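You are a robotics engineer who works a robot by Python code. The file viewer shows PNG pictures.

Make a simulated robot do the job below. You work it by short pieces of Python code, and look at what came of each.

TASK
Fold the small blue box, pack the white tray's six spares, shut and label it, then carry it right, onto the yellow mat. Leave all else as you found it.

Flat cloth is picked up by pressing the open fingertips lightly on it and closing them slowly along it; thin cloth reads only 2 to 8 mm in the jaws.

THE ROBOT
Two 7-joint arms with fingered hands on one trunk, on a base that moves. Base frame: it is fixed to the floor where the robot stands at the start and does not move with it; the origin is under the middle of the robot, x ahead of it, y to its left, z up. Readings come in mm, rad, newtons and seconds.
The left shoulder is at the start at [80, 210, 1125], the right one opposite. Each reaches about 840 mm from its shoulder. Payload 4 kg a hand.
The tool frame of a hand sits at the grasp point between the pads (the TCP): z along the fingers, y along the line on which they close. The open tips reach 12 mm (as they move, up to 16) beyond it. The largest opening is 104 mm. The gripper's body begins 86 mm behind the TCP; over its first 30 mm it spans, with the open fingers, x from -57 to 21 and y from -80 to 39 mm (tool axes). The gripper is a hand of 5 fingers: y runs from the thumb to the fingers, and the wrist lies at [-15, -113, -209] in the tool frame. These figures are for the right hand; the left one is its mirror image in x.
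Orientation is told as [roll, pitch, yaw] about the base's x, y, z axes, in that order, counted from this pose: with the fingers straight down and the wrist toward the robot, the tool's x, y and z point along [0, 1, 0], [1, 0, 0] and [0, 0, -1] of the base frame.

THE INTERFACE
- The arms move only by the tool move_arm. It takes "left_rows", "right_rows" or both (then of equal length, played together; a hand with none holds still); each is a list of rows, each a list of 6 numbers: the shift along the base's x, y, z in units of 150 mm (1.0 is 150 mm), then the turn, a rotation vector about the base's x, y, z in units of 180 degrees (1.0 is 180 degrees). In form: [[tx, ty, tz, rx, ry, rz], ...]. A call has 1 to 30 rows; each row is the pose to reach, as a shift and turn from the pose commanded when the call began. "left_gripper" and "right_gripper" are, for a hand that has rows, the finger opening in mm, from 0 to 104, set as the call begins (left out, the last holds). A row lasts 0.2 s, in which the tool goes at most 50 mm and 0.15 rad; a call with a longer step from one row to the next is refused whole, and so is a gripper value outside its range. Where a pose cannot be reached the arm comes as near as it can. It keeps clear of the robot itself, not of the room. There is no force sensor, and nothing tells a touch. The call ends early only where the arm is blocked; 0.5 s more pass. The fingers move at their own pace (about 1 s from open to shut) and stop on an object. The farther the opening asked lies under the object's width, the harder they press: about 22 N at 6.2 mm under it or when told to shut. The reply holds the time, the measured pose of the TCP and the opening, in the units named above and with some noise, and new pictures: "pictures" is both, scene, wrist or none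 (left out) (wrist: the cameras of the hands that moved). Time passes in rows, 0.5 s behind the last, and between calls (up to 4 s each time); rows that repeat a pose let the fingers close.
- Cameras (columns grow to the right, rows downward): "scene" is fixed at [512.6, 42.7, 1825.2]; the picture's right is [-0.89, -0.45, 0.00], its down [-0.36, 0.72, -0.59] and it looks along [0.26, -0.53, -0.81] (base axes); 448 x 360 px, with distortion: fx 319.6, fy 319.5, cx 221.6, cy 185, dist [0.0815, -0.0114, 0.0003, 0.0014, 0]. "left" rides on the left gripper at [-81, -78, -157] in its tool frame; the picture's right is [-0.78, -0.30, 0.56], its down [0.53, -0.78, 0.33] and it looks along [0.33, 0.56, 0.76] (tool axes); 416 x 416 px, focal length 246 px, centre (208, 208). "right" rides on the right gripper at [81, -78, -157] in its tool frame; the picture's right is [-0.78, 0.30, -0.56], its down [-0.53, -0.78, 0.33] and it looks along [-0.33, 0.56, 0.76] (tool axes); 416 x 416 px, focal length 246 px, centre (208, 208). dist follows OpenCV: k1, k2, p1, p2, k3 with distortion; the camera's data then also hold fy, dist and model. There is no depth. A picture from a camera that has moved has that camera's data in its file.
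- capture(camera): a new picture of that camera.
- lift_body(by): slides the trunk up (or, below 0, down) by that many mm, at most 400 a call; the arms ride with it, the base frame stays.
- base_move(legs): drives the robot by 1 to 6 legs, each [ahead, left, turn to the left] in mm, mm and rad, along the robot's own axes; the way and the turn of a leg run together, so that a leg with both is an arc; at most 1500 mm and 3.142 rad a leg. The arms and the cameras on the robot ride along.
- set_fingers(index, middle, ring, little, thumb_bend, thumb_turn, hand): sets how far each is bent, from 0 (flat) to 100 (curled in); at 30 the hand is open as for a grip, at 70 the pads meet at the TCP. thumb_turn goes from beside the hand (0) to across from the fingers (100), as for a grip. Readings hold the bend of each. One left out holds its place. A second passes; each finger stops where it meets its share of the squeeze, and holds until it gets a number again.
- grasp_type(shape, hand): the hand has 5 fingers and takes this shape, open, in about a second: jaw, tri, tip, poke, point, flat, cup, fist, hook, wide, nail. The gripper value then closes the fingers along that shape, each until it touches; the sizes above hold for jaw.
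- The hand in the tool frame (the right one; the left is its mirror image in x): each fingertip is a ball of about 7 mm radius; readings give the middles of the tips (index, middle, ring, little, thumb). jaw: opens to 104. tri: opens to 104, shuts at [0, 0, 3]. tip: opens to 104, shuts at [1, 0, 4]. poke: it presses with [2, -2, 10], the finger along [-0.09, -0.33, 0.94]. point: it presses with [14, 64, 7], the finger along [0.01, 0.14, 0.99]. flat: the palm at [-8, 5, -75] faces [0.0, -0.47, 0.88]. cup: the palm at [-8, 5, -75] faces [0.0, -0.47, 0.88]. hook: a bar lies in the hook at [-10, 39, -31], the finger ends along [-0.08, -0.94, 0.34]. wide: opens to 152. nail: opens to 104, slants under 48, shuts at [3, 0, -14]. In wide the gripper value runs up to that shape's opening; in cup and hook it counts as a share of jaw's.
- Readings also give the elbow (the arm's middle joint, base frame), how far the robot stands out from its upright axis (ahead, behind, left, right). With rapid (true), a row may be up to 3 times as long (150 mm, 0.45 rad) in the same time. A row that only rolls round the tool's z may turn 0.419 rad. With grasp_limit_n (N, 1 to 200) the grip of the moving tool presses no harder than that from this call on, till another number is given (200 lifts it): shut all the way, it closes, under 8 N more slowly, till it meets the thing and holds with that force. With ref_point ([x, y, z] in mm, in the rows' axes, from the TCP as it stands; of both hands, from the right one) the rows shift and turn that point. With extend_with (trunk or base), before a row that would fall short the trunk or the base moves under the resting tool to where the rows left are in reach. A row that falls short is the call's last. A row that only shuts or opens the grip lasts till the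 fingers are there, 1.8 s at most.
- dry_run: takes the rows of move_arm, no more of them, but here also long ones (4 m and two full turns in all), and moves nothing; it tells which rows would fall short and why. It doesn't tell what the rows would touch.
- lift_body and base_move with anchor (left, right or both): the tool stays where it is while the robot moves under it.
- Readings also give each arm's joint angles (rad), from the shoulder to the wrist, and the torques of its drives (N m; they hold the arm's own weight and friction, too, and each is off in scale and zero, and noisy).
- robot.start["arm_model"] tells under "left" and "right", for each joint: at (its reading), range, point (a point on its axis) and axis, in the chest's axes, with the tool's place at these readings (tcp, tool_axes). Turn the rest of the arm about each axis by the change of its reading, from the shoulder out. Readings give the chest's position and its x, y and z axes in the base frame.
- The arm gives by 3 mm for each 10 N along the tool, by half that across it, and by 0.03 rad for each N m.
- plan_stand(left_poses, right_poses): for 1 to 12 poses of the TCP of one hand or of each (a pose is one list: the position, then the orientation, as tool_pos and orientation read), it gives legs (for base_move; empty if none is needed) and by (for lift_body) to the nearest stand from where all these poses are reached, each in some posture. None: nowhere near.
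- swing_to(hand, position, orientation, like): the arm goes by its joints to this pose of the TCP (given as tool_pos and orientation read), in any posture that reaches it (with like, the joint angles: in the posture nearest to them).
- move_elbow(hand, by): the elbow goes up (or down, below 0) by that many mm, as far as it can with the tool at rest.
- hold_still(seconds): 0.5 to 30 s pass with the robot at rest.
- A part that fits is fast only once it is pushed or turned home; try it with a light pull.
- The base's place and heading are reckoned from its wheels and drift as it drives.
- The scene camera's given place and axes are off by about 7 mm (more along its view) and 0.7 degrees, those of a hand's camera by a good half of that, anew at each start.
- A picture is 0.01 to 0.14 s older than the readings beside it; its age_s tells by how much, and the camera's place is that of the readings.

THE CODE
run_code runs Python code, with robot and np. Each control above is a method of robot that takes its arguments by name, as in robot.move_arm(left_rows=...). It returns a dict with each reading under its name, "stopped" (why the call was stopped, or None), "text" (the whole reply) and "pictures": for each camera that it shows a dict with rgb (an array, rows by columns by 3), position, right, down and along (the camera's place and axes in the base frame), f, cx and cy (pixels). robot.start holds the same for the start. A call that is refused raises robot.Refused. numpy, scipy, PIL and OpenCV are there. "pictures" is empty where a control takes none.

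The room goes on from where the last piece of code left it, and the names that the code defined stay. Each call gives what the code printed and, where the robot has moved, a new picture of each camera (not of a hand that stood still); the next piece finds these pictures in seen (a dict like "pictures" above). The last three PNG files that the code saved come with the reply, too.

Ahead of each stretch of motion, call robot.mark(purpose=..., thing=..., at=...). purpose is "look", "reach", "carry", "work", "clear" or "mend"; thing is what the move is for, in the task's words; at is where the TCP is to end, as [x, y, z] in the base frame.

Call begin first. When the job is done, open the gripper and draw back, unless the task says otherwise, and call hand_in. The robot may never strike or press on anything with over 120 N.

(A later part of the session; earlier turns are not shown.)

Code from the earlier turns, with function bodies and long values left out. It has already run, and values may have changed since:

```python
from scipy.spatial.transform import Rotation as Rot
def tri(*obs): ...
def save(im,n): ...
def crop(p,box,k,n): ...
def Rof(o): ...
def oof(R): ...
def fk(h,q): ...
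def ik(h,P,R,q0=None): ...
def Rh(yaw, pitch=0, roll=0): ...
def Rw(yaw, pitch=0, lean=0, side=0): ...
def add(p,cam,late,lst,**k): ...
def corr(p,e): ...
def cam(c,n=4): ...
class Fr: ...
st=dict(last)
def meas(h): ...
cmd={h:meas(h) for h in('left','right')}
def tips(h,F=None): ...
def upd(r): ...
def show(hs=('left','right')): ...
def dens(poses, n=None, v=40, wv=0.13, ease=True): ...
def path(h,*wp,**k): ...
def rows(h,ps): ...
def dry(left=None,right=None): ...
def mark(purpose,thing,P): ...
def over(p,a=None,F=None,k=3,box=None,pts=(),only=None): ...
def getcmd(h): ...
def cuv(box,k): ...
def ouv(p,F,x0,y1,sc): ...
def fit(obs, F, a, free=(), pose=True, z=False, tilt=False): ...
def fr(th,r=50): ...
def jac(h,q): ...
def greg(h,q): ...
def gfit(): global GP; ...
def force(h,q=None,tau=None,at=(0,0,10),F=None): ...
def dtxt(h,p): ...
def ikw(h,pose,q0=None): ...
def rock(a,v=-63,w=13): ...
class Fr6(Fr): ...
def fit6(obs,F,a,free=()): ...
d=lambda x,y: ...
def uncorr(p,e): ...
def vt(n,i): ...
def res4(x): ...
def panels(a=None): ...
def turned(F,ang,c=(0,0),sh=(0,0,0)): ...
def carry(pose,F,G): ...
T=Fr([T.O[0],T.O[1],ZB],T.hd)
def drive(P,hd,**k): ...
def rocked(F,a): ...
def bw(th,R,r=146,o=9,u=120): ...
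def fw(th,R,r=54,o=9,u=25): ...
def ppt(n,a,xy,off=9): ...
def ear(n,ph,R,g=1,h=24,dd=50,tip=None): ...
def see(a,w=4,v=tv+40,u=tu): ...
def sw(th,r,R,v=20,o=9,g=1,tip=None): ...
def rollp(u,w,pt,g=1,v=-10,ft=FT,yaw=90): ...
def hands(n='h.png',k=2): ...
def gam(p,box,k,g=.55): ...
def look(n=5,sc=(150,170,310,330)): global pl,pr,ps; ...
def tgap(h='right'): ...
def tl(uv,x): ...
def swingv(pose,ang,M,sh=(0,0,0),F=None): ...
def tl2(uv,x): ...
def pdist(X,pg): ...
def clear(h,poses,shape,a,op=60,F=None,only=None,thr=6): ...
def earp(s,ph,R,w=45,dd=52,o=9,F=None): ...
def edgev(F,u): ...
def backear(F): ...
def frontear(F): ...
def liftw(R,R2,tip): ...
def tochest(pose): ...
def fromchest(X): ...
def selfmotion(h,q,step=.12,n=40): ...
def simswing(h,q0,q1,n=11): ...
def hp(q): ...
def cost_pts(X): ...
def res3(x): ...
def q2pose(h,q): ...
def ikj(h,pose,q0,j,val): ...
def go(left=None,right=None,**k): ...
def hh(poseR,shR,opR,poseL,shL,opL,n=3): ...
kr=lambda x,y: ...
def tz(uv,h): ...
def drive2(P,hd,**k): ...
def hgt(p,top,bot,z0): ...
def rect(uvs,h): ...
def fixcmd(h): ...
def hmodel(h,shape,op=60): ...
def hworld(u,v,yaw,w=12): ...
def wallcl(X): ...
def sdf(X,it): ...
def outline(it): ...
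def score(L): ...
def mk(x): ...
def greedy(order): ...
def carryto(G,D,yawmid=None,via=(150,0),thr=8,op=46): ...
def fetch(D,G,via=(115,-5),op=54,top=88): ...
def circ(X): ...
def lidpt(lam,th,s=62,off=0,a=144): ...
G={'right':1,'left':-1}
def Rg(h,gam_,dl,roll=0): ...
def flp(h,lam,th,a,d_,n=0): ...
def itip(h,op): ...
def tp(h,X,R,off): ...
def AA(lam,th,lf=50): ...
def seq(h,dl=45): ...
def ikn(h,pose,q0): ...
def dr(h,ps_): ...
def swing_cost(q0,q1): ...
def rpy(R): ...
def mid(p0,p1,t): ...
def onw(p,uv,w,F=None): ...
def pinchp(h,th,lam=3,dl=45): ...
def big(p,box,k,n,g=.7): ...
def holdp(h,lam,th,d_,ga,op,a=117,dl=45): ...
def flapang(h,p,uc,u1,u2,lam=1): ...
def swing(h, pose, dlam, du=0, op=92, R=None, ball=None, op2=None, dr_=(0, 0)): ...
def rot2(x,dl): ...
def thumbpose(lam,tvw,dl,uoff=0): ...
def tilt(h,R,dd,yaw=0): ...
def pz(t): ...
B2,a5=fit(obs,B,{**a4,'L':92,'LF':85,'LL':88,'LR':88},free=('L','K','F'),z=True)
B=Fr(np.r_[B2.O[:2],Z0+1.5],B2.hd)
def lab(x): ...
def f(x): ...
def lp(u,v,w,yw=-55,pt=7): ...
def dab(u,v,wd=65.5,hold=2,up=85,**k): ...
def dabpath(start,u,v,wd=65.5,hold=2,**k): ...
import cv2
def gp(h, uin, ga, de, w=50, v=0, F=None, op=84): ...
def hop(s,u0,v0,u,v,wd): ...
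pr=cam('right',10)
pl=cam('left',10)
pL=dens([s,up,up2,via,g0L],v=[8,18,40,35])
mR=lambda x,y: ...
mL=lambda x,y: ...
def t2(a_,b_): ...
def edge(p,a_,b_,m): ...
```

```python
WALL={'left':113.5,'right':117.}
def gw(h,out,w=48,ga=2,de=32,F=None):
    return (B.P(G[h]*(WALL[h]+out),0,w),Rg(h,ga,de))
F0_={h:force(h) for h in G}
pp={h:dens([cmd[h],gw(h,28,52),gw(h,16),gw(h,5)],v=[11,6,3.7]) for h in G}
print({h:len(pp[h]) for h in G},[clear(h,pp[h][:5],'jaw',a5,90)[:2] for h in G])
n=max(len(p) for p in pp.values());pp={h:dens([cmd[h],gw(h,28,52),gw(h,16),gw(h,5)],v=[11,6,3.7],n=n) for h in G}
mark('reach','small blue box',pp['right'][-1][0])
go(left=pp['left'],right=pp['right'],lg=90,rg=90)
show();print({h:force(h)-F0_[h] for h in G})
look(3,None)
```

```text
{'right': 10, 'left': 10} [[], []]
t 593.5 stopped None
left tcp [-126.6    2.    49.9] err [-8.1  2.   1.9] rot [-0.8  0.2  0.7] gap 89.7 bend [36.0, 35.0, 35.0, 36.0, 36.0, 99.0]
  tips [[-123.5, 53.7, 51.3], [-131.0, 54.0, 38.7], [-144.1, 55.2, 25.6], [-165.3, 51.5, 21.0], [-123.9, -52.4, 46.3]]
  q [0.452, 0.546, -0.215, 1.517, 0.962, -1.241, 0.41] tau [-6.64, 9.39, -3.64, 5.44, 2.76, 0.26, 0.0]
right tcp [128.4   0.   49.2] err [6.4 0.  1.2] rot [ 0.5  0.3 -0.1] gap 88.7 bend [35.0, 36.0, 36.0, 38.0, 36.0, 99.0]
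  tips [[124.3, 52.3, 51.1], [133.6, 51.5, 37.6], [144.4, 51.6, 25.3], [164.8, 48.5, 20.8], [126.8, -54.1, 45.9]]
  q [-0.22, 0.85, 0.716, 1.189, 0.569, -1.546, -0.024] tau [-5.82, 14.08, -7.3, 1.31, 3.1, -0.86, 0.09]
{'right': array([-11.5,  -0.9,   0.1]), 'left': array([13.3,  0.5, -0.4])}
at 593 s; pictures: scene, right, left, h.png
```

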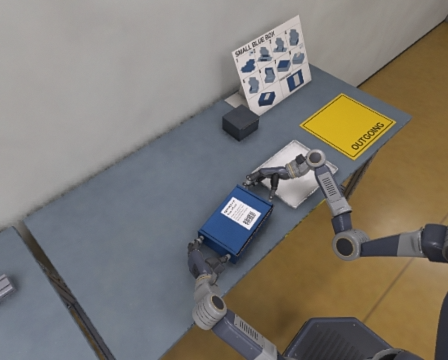

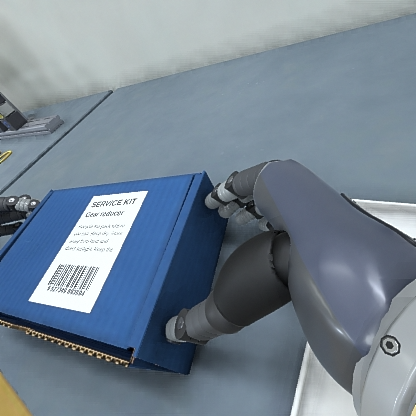

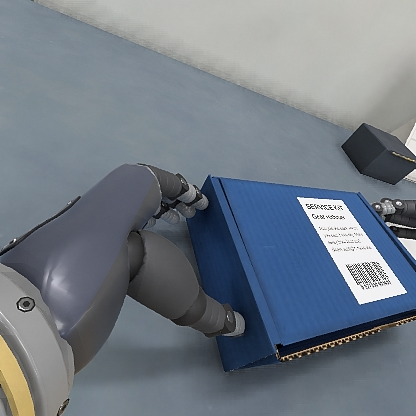

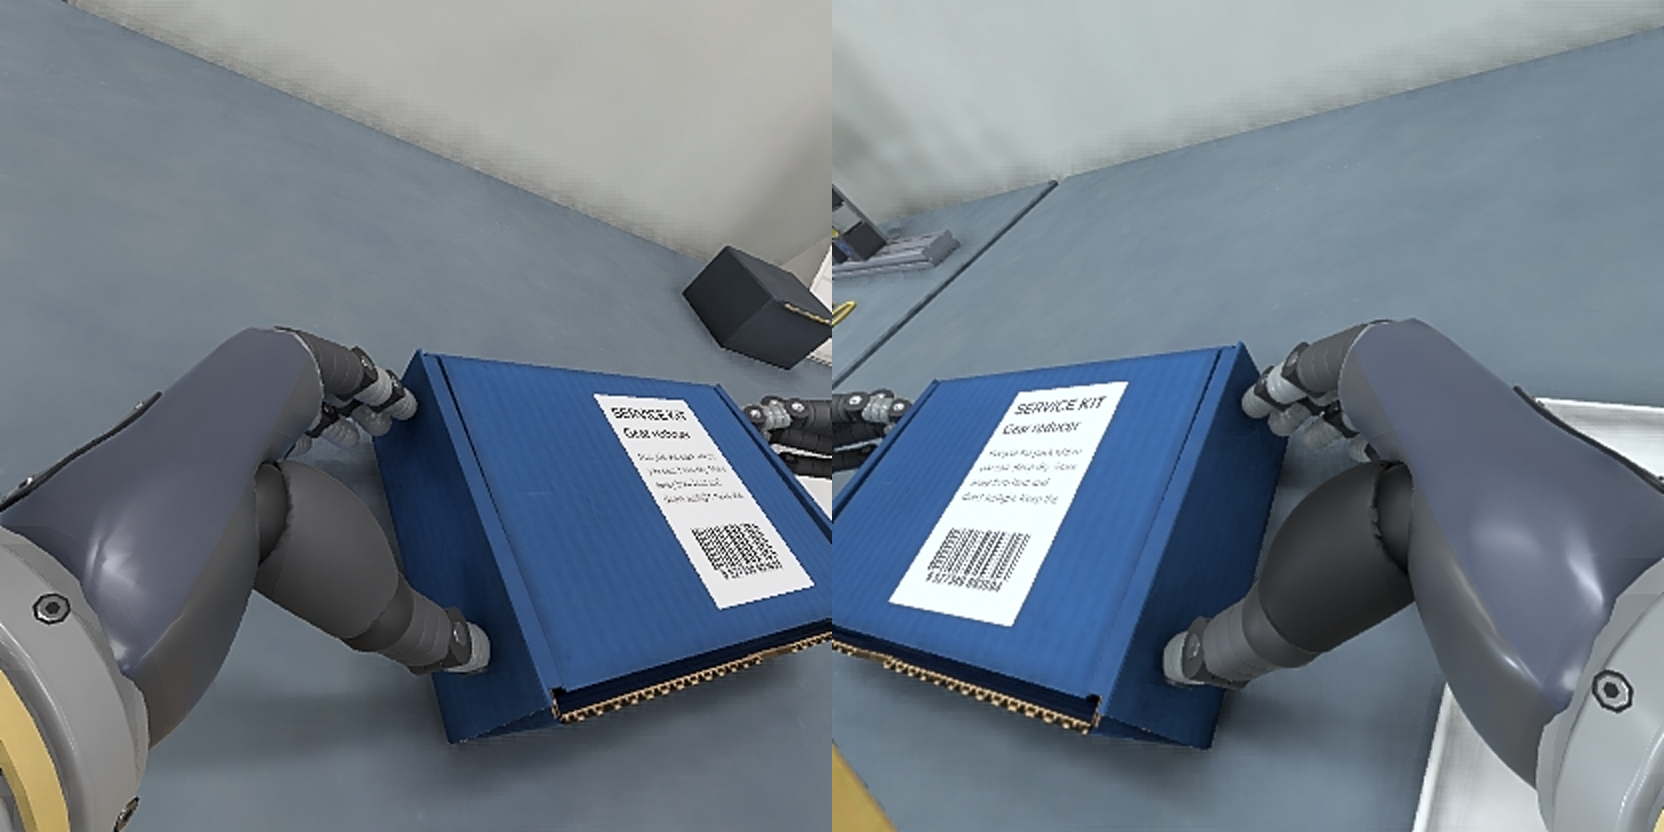

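```python
plg,prg=pl,pr;F1_={h:force(h) for h in G}
pp={h:dens([cmd[h],gw(h,3.5,51),gw(h,3.3,66)],v=[3,7.5]) for h in G};print(len(pp['left']),len(pp['right']))
mark('carry','small blue box',pp['right'][-1][0])
go(left=pp['left'],right=pp['right'])
show();print({h:force(h)-F0_[h] for h in G})
look(3,None)
def slip():
    for h,p0,p1 in(('left',plg,pl),('right',prg,pr)):
        out=[]
        for x,y in (((320,215),(370,280),(228,185),(280,350)) if h=='left' else ((110,210),(65,280),(195,182),(130,355))):
            a_=p0['rgb'][y-14:y+14,x-14:x+14];b_=p1['rgb'][y-30:y+30,x-30:x+30]
            r_=cv2.matchTemplate(np.ascontiguousarray(b_,np.float32),np.ascontiguousarray(a_,np.float32),cv2.TM_CCOEFF_NORMED);_,m,_,l=cv2.minMaxLoc(r_);out.append((l[0]-16,l[1]-16,round(m,2)))
        print(h,out)
slip()
```

```text
4 4
t 594.8 stopped None
left tcp [-124.8    1.2   66.1] err [-8.   1.2  0.1] rot [-0.6  0.1  0.8] gap 90.3 bend [35.0, 35.0, 35.0, 36.0, 35.0, 99.0]
  tips [[-120.2, 55.0, 68.9], [-129.4, 53.2, 54.9], [-142.5, 54.3, 42.0], [-163.7, 50.7, 37.4], [-121.6, -51.7, 62.3]]
  q [0.449, 0.574, -0.211, 1.539, 0.953, -1.271, 0.447] tau [-8.34, 10.0, -4.18, 6.69, 3.94, 0.44, 0.26]
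right tcp [128.6   0.2  64.6] err [ 8.3  0.2 -1.4] rot [ 0.2  0.4 -0.3] gap 89.8 bend [35.0, 36.0, 36.0, 37.0, 35.0, 99.0]
  tips [[124.7, 52.5, 66.5], [134.0, 51.6, 53.0], [145.1, 51.6, 41.4], [167.2, 48.5, 36.1], [125.6, -53.2, 62.0]]
  q [-0.222, 0.869, 0.705, 1.216, 0.555, -1.569, 0.009] tau [-8.32, 18.29, -9.83, 0.65, 5.52, -1.49, 0.34]
{'right': array([-18.6,  -2.6,   6.5]), 'left': array([16.5, -0.9,  3. ])}
left [(1, 0, 0.79), (1, -1, 0.68), (1, -1, 0.96), (2, 0, 0.88)]
right [(-2, -1, 0.92), (-1, -4, 0.74), (-1, -1, 0.97), (-2, 0, 0.96)]
at 595 s; pictures: scene, right, left, h.png
```

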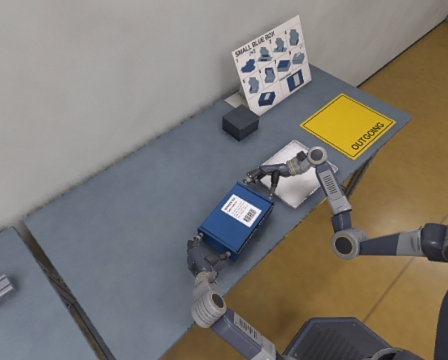

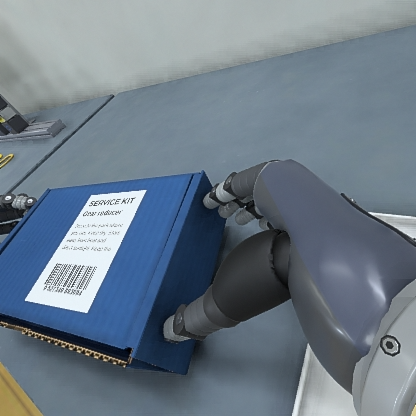

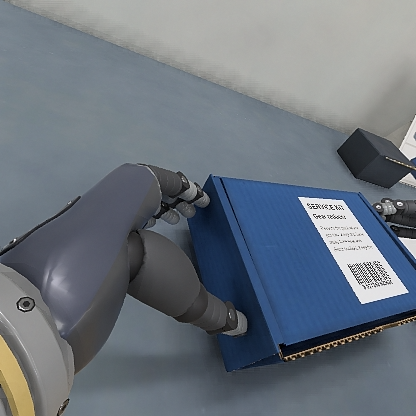

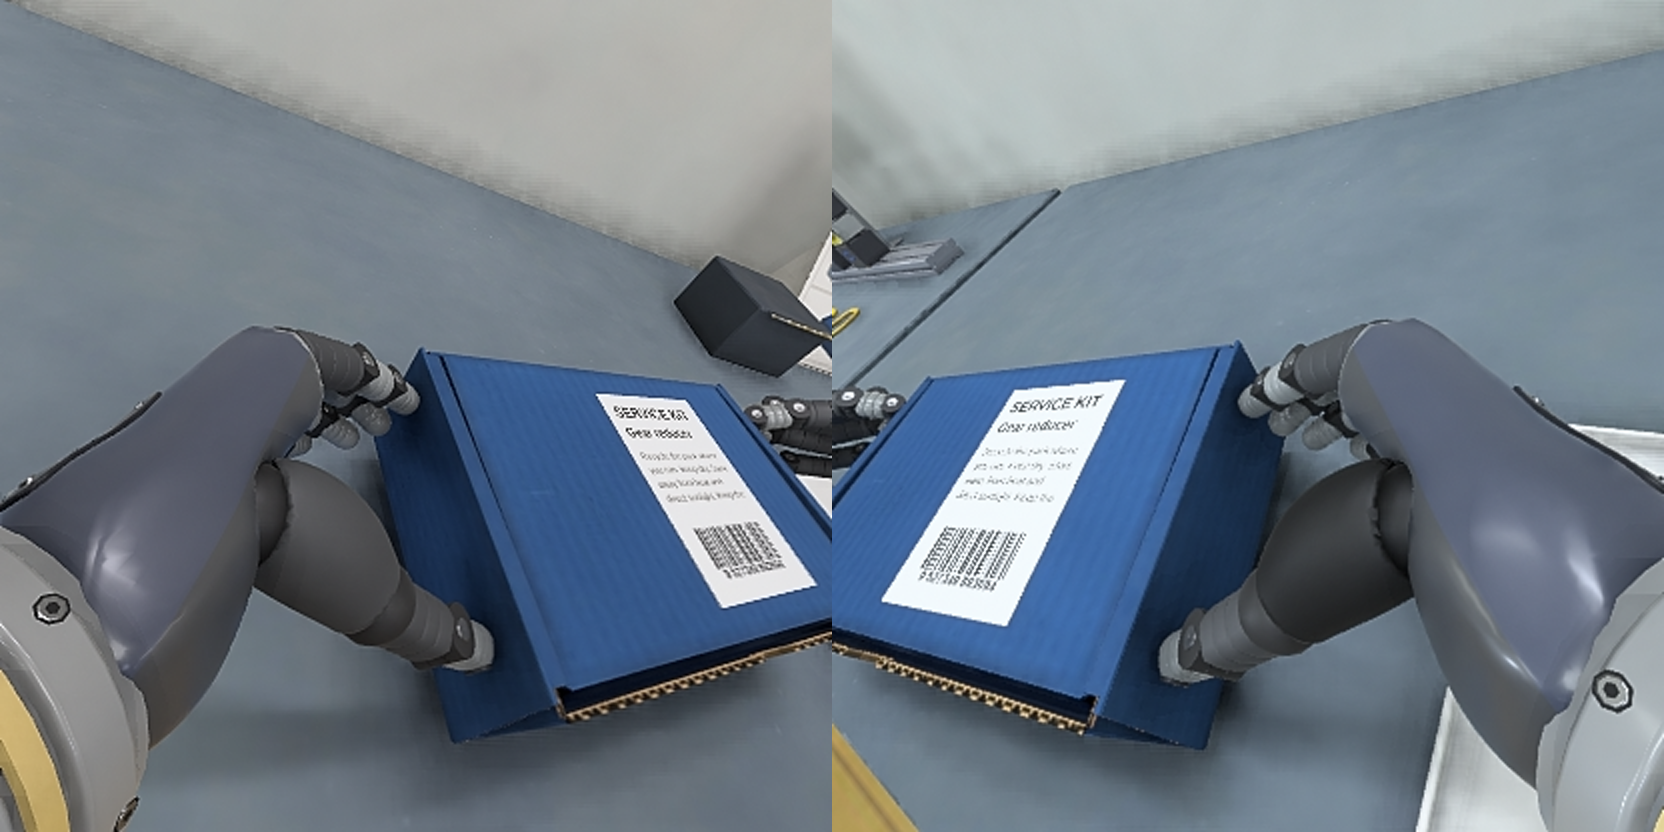

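```python
plg,prg=pl,pr
z0=st['chest position'][2]
mark('carry','small blue box',cmd['right'][0]+[0,0,50])
r=upd(robot.lift_body(by=50));dz=st['chest position'][2]-z0;print(r['stopped'],dz)
for h in G: cmd[h]=(cmd[h][0]+[0,0,50],cmd[h][1])
print({h:(B.loc(getcmd(h)[0]).round(1)) for h in G} if False else '')
show();print({h:force(h)-F0_[h] for h in G})
look(3,None);slip()
x0,y0,h0=st['robot x, y, heading'];Fb=Fr(np.array([x0,y0,0.]),np.degrees(h0))
Bc=B.P(1.7,0,0);tg=T.P(873,59,0);dh=T.hd-B.hd
Pn=tg[:2]-Rot.from_euler('z',dh,degrees=True).apply(np.r_[Bc[:2]-[x0,y0],0])[:2];print(dh,Pn,T.loc(np.r_[Pn,0]).round(),np.degrees(h0)+dh)
```

```text
None 51.09999999999991

t 596.3 stopped None
left tcp [-127.8    2.2  116. ] err [-11.    2.2   0. ] rot [-0.6 -0.2  0.2] gap 90.3 bend [35.0, 35.0, 35.0, 36.0, 36.0, 98.0]
  tips [[-122.6, 56.0, 119.1], [-131.8, 54.3, 105.0], [-145.0, 55.6, 92.1], [-166.2, 52.2, 87.5], [-124.1, -51.5, 112.9]]
  q [0.459, 0.579, -0.22, 1.532, 0.965, -1.272, 0.44] tau [-9.42, 10.09, -4.65, 7.11, 4.08, 0.42, 0.47]
right tcp [131.3   0.4 115.1] err [11.   0.4 -0.9] rot [0.3 0.3 0.1] gap 90.5 bend [35.0, 36.0, 36.0, 37.0, 35.0, 98.0]
  tips [[126.1, 52.7, 117.7], [136.3, 51.9, 103.6], [147.4, 52.0, 92.0], [168.4, 50.2, 86.8], [127.2, -52.8, 113.9]]
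  q [-0.216, 0.876, 0.71, 1.21, 0.553, -1.58, 0.002] tau [-8.79, 18.48, -9.92, 0.67, 5.53, -1.43, 0.49]
{'right': array([-19.3,  -1.9,   6.7]), 'left': array([18.5, -0.2,  3.2])}
left [(0, -1, 0.67), (1, -2, 0.76), (0, 0, 0.98), (2, -1, 0.89)]
right [(0, -1, 0.83), (0, -2, 0.73), (0, -1, 0.97), (-2, -2, 0.94)]
-10.60692278845076 [ -81.16 -902.39] [ 826. -555. -821.] -27.738360862862372
at 596 s; pictures: scene, right, left, h.png
```

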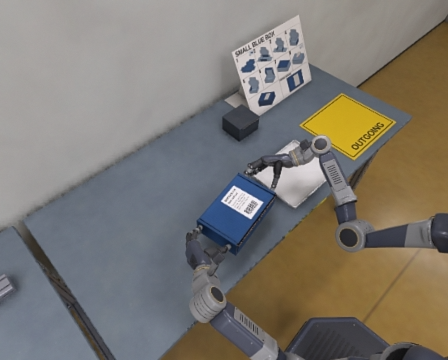

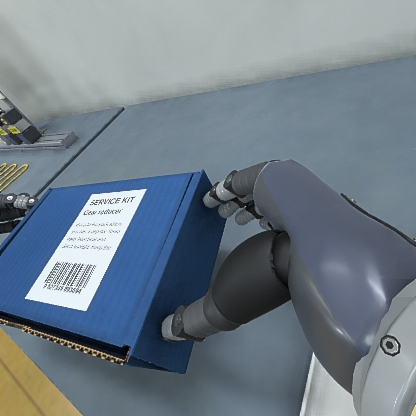

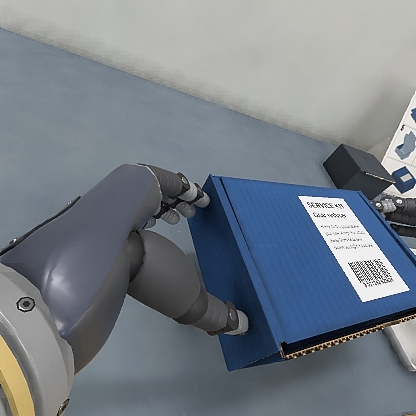

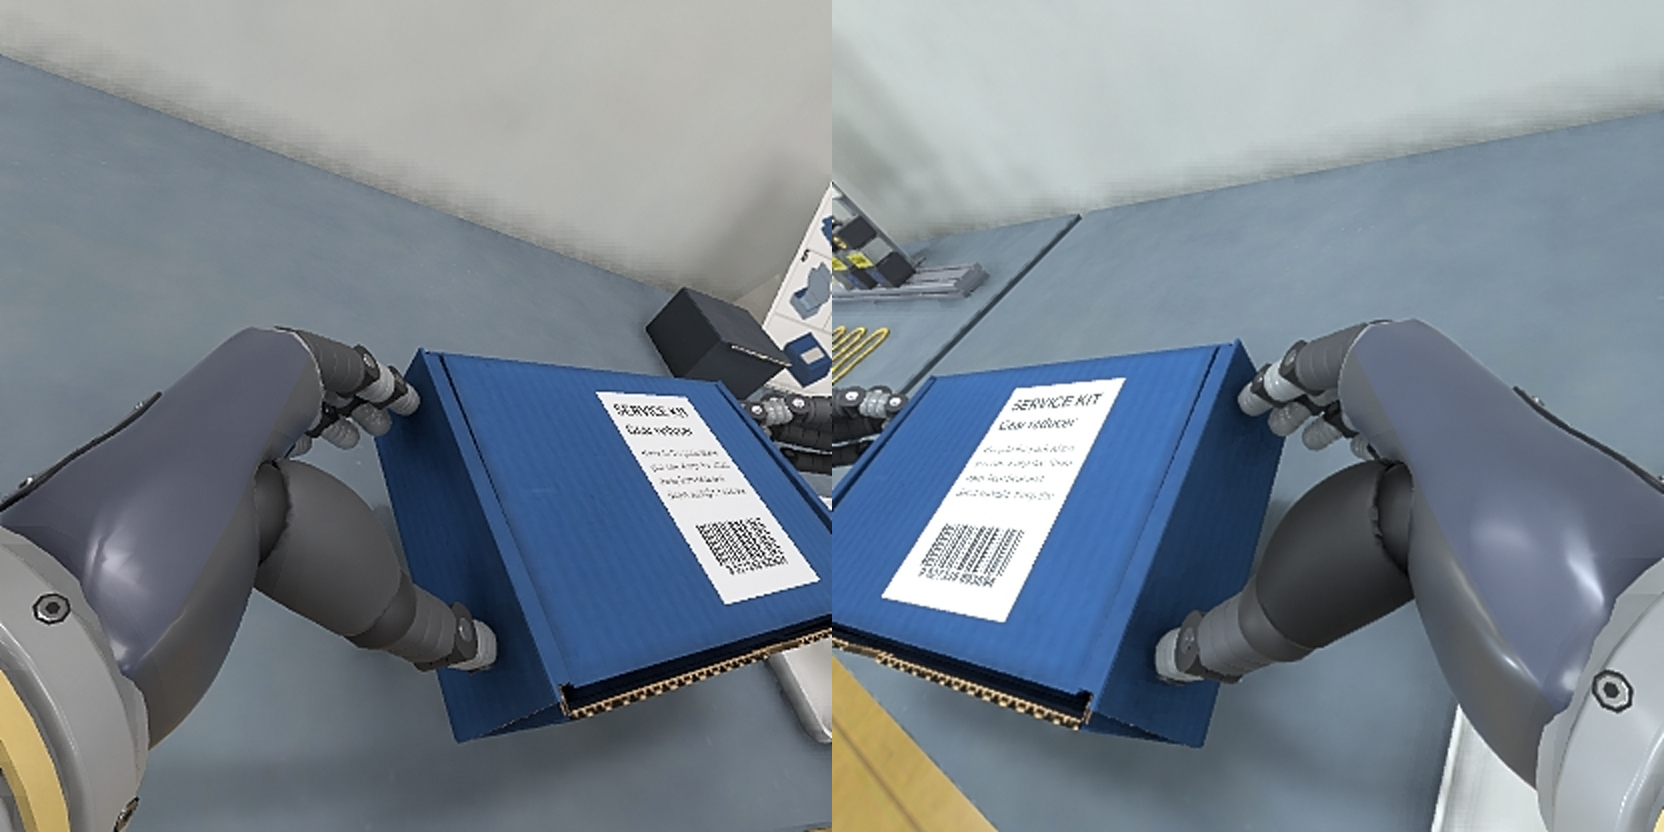

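```python
plg,prg=pl,pr
Fn=Fr(np.r_[Pn,0.],np.degrees(h0)+dh)
mark('carry','small blue box',carry(cmd['right'],Fb,Fn)[0])
Fa,Fc=drive2(Pn,np.degrees(h0)+dh)
Bold=B;M_=Fc.Rz@Fa.Rz.T;B=Fr(Fc.O+M_@(Bold.O-Fa.O),Bold.hd+Fc.hd-Fa.hd)
print(T.loc(B.O).round(1),B.hd-T.hd)
show();print({h:force(h)-F0_[h] for h in G})
look(5,(270,70,430,200));slip()
```

```text
[  45.2 -612.2] -0.185 None [-88.7, -900.1, -0.502] 608.5
[882.7  50.2   1.5] -1.0241204527049526
t 608.5 stopped None
left tcp [-131.3    5.6  115.9] err [-14.5   5.6  -0.1] rot [-0.1  0.2  1. ] gap 90.4 bend [35.0, 36.0, 35.0, 36.0, 35.0, 100.0]
  tips [[-130.5, 58.3, 116.1], [-136.1, 57.5, 104.6], [-149.3, 58.6, 91.7], [-170.5, 54.8, 87.3], [-130.7, -46.1, 106.3]]
  q [0.456, 0.578, -0.223, 1.541, 0.948, -1.269, 0.461] tau [-8.02, 9.57, -3.73, 7.35, 3.8, 0.55, 0.18]
right tcp [122.1   4.2 114.1] err [ 1.8  4.2 -1.9] rot [ 0.3 -0.1  0.3] gap 89.7 bend [36.0, 36.0, 36.0, 36.0, 36.0, 98.0]
  tips [[116.6, 56.0, 116.7], [126.9, 55.8, 102.8], [138.0, 56.0, 91.2], [159.0, 54.2, 86.0], [117.9, -47.1, 113.0]]
  q [-0.223, 0.871, 0.71, 1.215, 0.557, -1.574, -0.002] tau [-7.25, 17.5, -8.59, 1.1, 4.78, -0.85, 0.5]
{'right': array([-15.9,  -0.5,   5.4]), 'left': array([15.2, -1.2,  3.2])}
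left [(-5, 1, 0.65), (-4, 1, 0.4), (-7, 2, 0.95), (-16, 0, 0.74)]
right [(4, 0, 0.6), (5, -1, 0.51), (1, 0, 0.96), (2, -4, 0.76)]
at 608 s; pictures: scene, right, left, h.png, s.png
```

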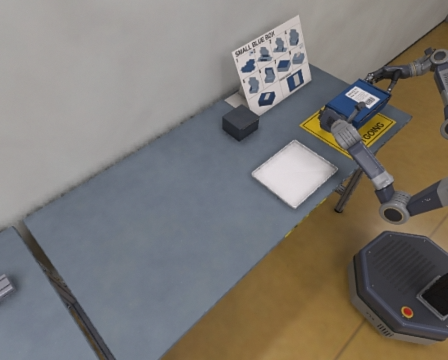

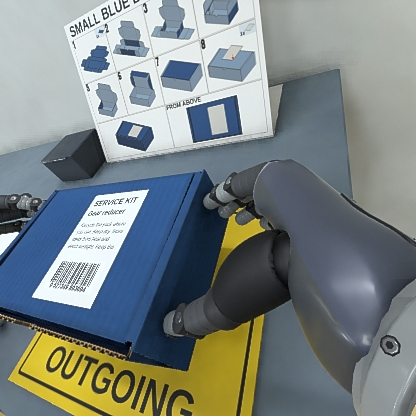

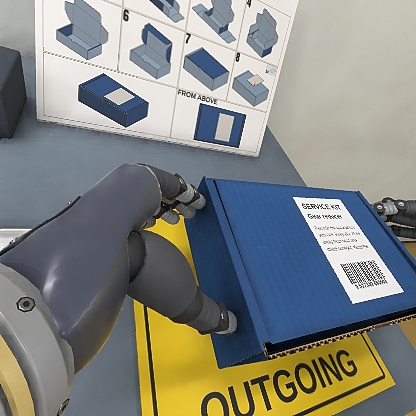

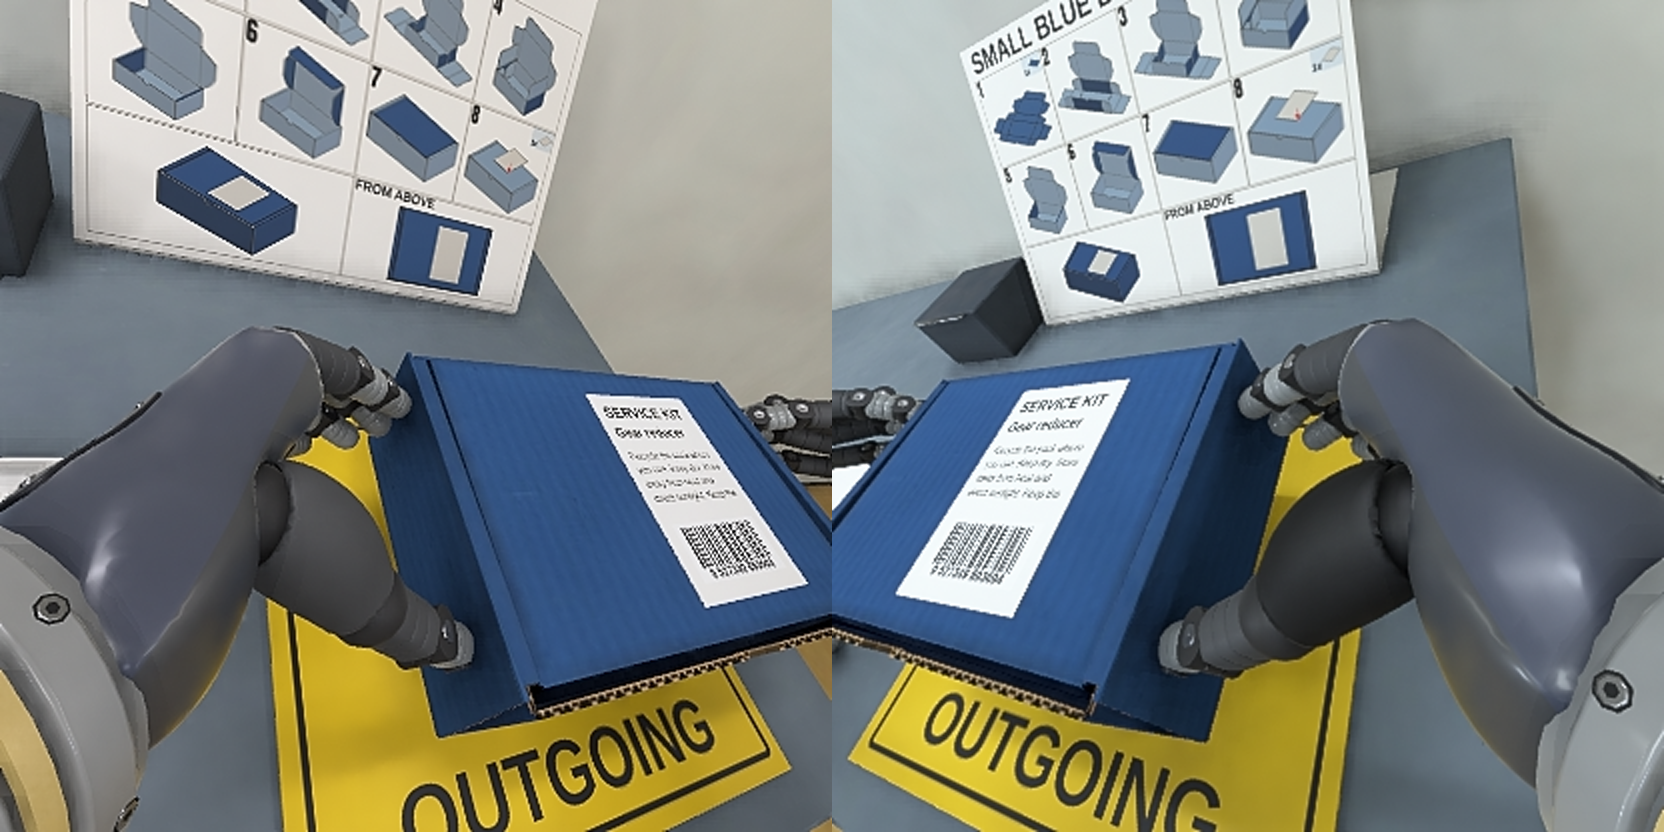

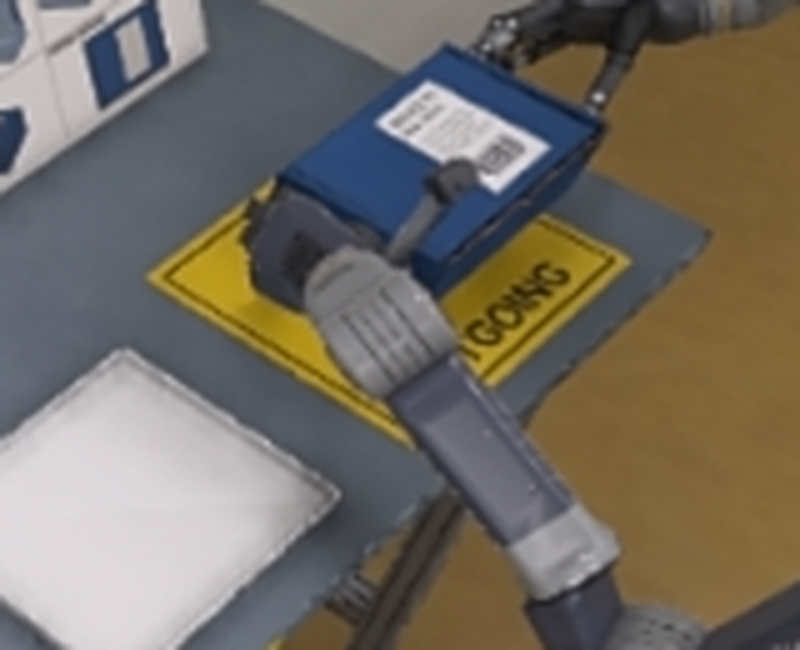

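```python
hL=lambda x,y:(x/2-.5,y/2-.5);hR=lambda x,y:((x-832)/2-.5,y/2-.5)
for w_ in(-3,0):
    print('mat L edge',onw(pl,hL(267,600),w_,B),onw(pl,hL(283,828),w_,B),'front right',onw(pl,hL(791,771),w_,B),'back',onw(pl,hL(362,431),w_,B))
    print('mat R edge',onw(pr,hR(1360,630),w_,B),onw(pr,hR(1330,828),w_,B),'front left',onw(pr,hR(848,760),w_,B),'back',onw(pr,hR(1312,415),w_,B))
def t3(a_,b_):
    X,e=tri((pl,hL(*a_)),(pr,hR(*b_)));return B.loc(X).round(1),e
for n,a_,b_ in (('lab far left',(585,394),(1019,392)),('lab far right',(676,397),(1131,378)),('lab near right',(808,584),(1014,617)),('lab near left',(705,607),(895,596)),
                ('wall back left',(411,353),(946,380)),('wall back right',(719,382),(1241,338))):
    print(n,t3(a_,b_))
print({h:(B.loc(getcmd(h)[0]).round(1),B.loc(cmd[h][0]).round(1)) for h in G})
```

```text
mat L edge [-170.8   18.7   -3. ] [-171.3  -79.7   -3. ] front right [ 151.4 -134.8   -3. ] back [-92.7 137.4  -3. ]
mat R edge [144.8   0.6  -3. ] [142.9 -82.5  -3. ] front left [-178.5 -135.1   -3. ] back [ 89.  148.4  -3. ]
mat L edge [-171.4   17.7    0. ] [-171.8  -79.7    0. ] front right [ 147.3 -134.2    0. ] back [-94.1 135.    0. ]
mat R edge [145.5  -0.2   0. ] [143.7 -82.4   0. ] front left [-174.1 -134.4    0. ] back [ 90.4 145.9   0. ]
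lab far left (array([-24.7,  59.1, 133.8]), [0.6, 0.6])
lab far right (array([ 52.5,  63.2, 133.4]), [0.7, 0.7])
lab near right (array([ 55.6, -52. , 130.1]), [0.1, 0.1])
lab near left (array([-20.5, -53.1, 128.3]), [0.9, 0.9])
wall back left (array([-119.7,   81.5,  129. ]), [0.8, 0.8])
wall back right (array([109.2,  80.4, 135.2]), [0.1, 0.1])
{'right': (array([114.1,   3.1, 115.2]), array([120.3,   0. , 116. ])), 'left': (array([-122.3,    3.3,  115.9]), array([-116.8,   -0. ,  116. ]))}
at 608 s; pictures: scene
```

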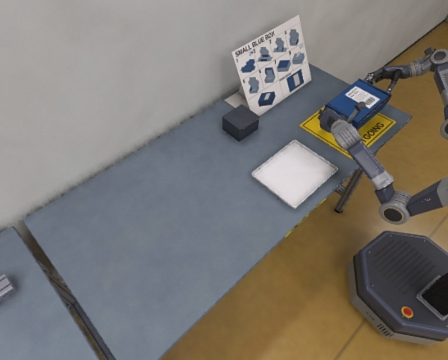

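```python
def sh(h,du,dv,dw): return (cmd[h][0]+B.eu*du+B.ev*dv+B.ew*dw,cmd[h][1])
prof=[(-1,-4),(-3,-14),(-6,-28),(-7.5,-41),(-8,-50),(-8,-56),(-8,-60),(-8,-63),(-8,-65)]
pp={h:[sh(h,du,0,dw) for du,dw in prof] for h in G}
print([dr(h,pp[h]) for h in G])
plg,prg=pl,pr
mark('carry','small blue box',pp['right'][-1][0])
go(left=pp['left'],right=pp['right'])
show();print({h:force(h)-F0_[h] for h in G})
look(3,None);slip()
```

```text
['every row is in reach', 'every row is in reach']
t 610.6 stopped None
left tcp [-139.1    4.9   55.7] err [-14.3   4.9   4.7] rot [-0.9  0.1  0.8] gap 90.5 bend [34.0, 36.0, 35.0, 36.0, 35.0, 100.0]
  tips [[-135.8, 59.2, 58.5], [-143.5, 56.9, 44.7], [-156.6, 58.1, 31.7], [-177.8, 54.5, 27.0], [-137.1, -45.7, 48.8]]
  q [0.466, 0.482, -0.208, 1.44, 1.004, -1.178, 0.269] tau [-8.11, 4.91, -5.27, 4.93, 2.3, -1.32, -0.11]
right tcp [115.9   4.   51.7] err [3.6 4.  0.7] rot [0.3 0.1 0.4] gap 88.8 bend [36.0, 36.0, 36.0, 36.0, 36.0, 98.0]
  tips [[110.7, 55.7, 54.3], [120.6, 55.5, 40.3], [131.7, 55.7, 28.7], [152.7, 54.0, 23.5], [111.7, -47.4, 50.7]]
  q [-0.234, 0.782, 0.731, 1.124, 0.607, -1.459, -0.117] tau [-7.59, 16.4, -8.95, 0.68, 4.07, -1.37, 0.4]
{'right': array([-16.3,   0.2,   2.7]), 'left': array([15. , -2.5, -4.2])}
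left [(0, 0, 0.57), (0, -1, 0.43), (3, -1, 0.97), (6, -3, 0.92)]
right [(-1, -2, 0.77), (-2, -1, 0.67), (0, 0, 0.96), (0, 0, 0.95)]
at 611 s; pictures: scene, right, left, h.png
```

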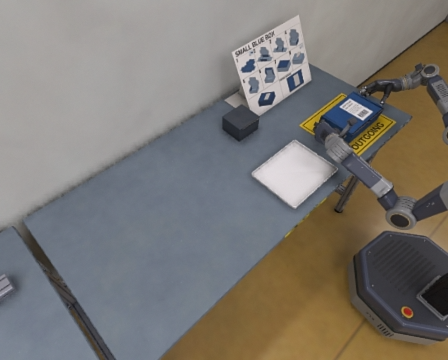

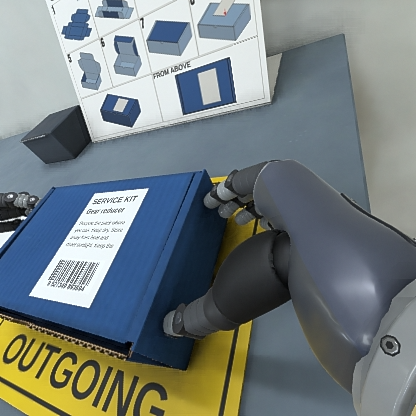

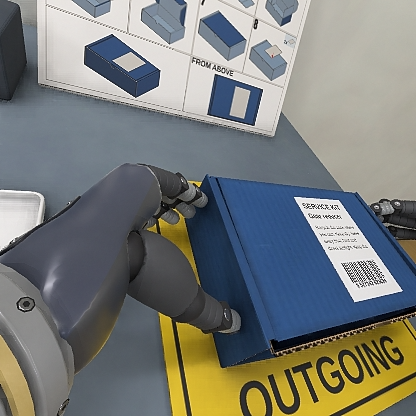

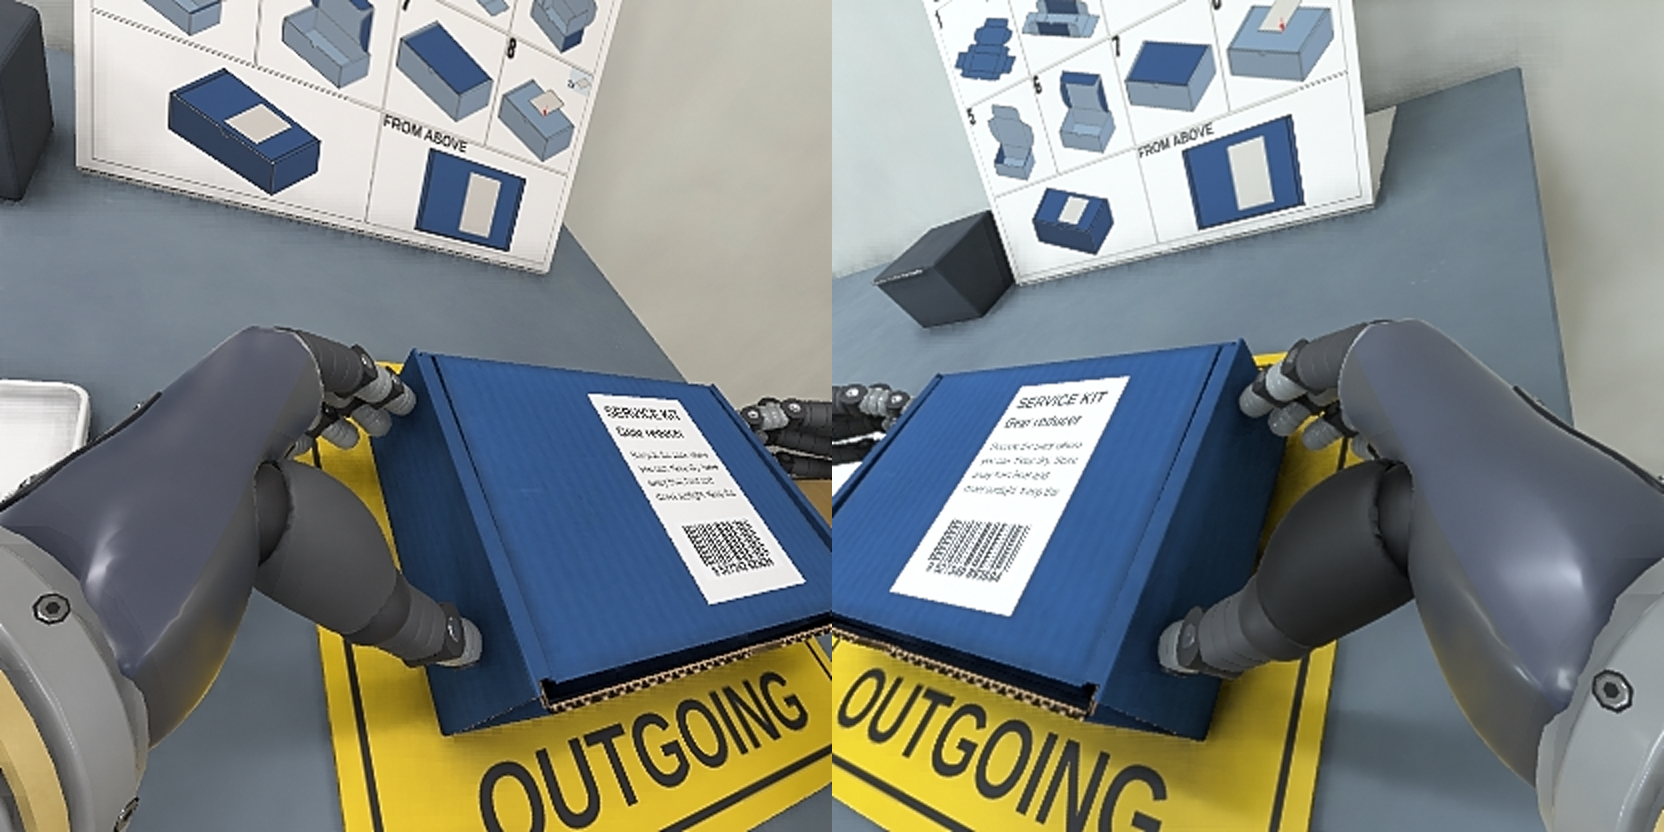

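```python
for n,a_,b_ in (('lab far left',(588,394),(1017,386)),('lab far right',(676,399),(1130,376)),('lab near right',(805,581),(1012,616)),('lab near left',(709,604),(890,591)),
                ('wall back left',(416,349),(939,373)),('wall back right',(713,384),(1242,337))):
    print(n,t3(a_,b_))
print('L bottom front',onw(pl,hL(448,736),1,B),'R bottom front',onw(pr,hR(1205,742),1,B))
crop(pr,(110,300,260,400),7,'r.png');crop(pl,(190,300,340,400),7,'l.png')
```

```text
lab far left (array([-31.1,  58.8,  75.4]), [0.3, 0.3])
lab far right (array([45.6, 61.9, 73.4]), [0.5, 0.5])
lab near right (array([ 48.1, -51.9,  69.9]), [0.6, 0.6])
lab near left (array([-28.1, -53.1,  70.1]), [0.5, 0.5])
wall back left (array([-127.1,   80.4,   73.6]), [0.0, 0.0])
wall back right (array([101.2,  80.9,  72.9]), [0.0, 0.0])
L bottom front [-124.6  -67.6    1. ] R bottom front [100. -69.   1.]
at 611 s; pictures: r.png, l.png
```

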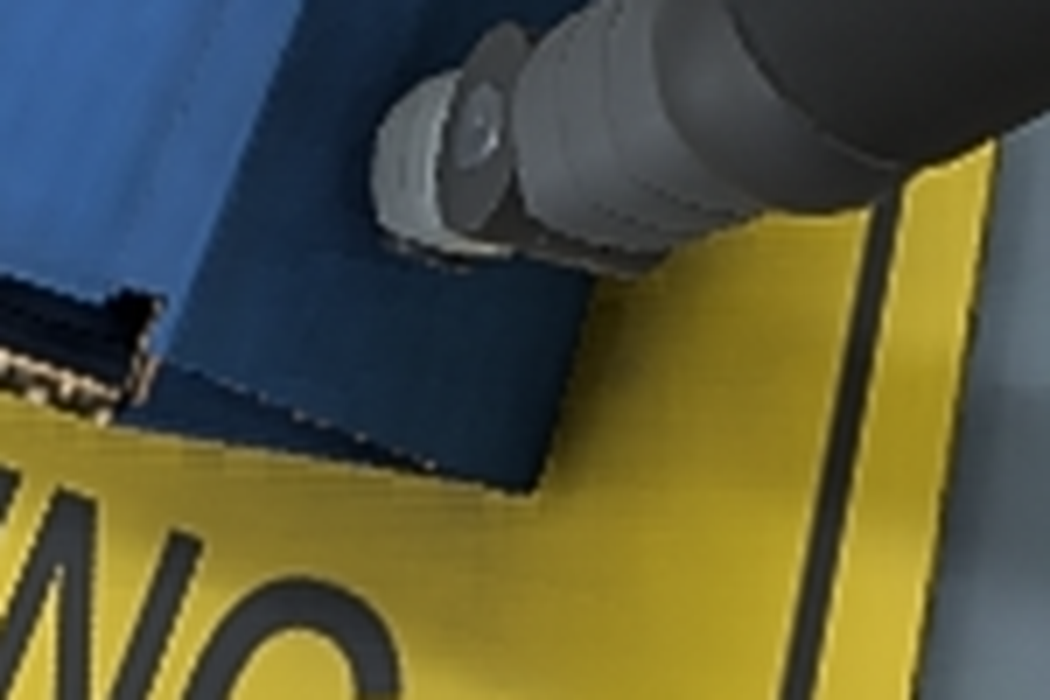

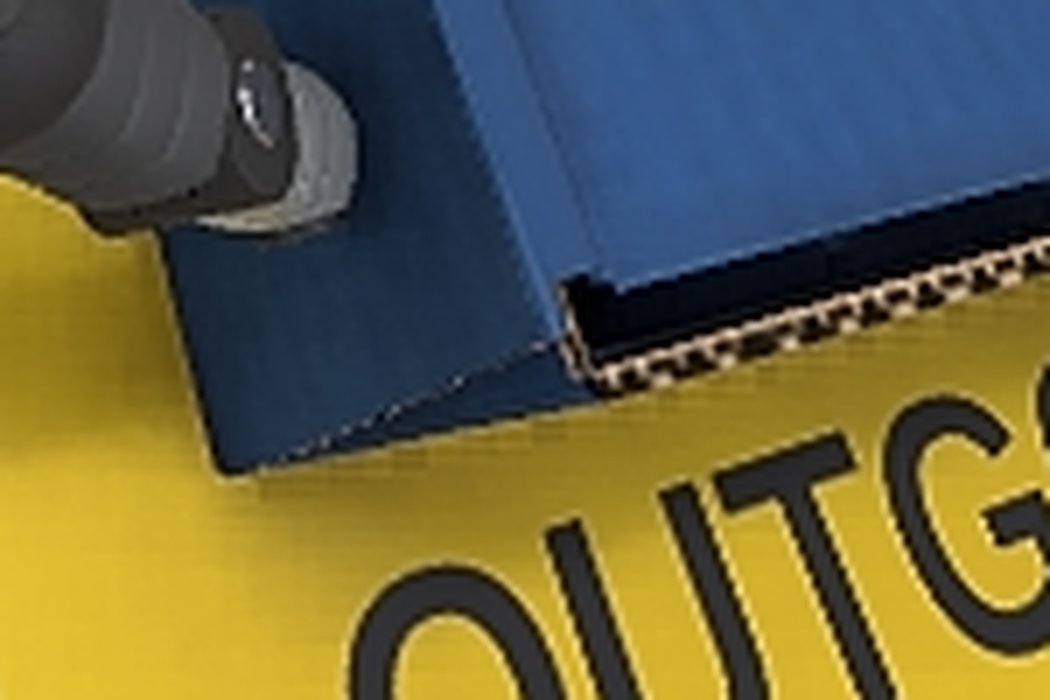

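```python
p1={h:[sh(h,G[h]*du,0,dw) for du,dw in ((5,0),(12,0),(22,2))] for h in G}
p2={h:dens([p1[h][-1],sh(h,G[h]*55,-8,35),sh(h,G[h]*85,-55,110)],n=6) for h in G}
print([dr(h,p1[h]+p2[h]) for h in G])
mark('clear','small blue box',p2['right'][-1][0])
go(left=p1['left'],right=p1['right'])
go(left=p2['left'],right=p2['right'],lg=104,rg=104)
show()
look(8,(270,70,430,200))
```

```text
['every row is in reach', 'every row is in reach']
t 614.1 stopped None
left tcp [-213.2  -54.1  160.5] err [-3.4  0.9 -0.5] rot [-0.8  0.3  0.4] gap 98.1 bend [31.0, 30.0, 30.0, 33.0, 34.0, 97.0]
  tips [[-210.1, 4.0, 163.6], [-217.7, 4.9, 148.9], [-230.0, 4.1, 135.8], [-252.7, -1.2, 133.3], [-208.1, -113.8, 159.7]]
  q [0.644, 0.583, -0.117, 1.703, 1.08, -1.573, 0.447] tau [-0.06, 9.86, 0.66, 4.22, 1.07, 0.97, -0.13]
right tcp [190.7 -52.8 161.2] err [-6.6  2.2  0.2] rot [0.5 0.3 0.3] gap 103.5 bend [30.0, 30.0, 30.0, 31.0, 33.0, 97.0]
  tips [[187.1, 5.3, 164.3], [194.5, 6.1, 148.6], [207.5, 4.9, 136.5], [230.7, 2.9, 134.4], [187.6, -112.3, 160.5]]
  q [-0.084, 0.899, 0.731, 1.379, 0.595, -1.861, 0.044] tau [0.28, 15.72, -3.82, 1.98, 1.73, 0.48, 0.0]
at 618 s; pictures: scene, right, left, h.png, s.png
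```

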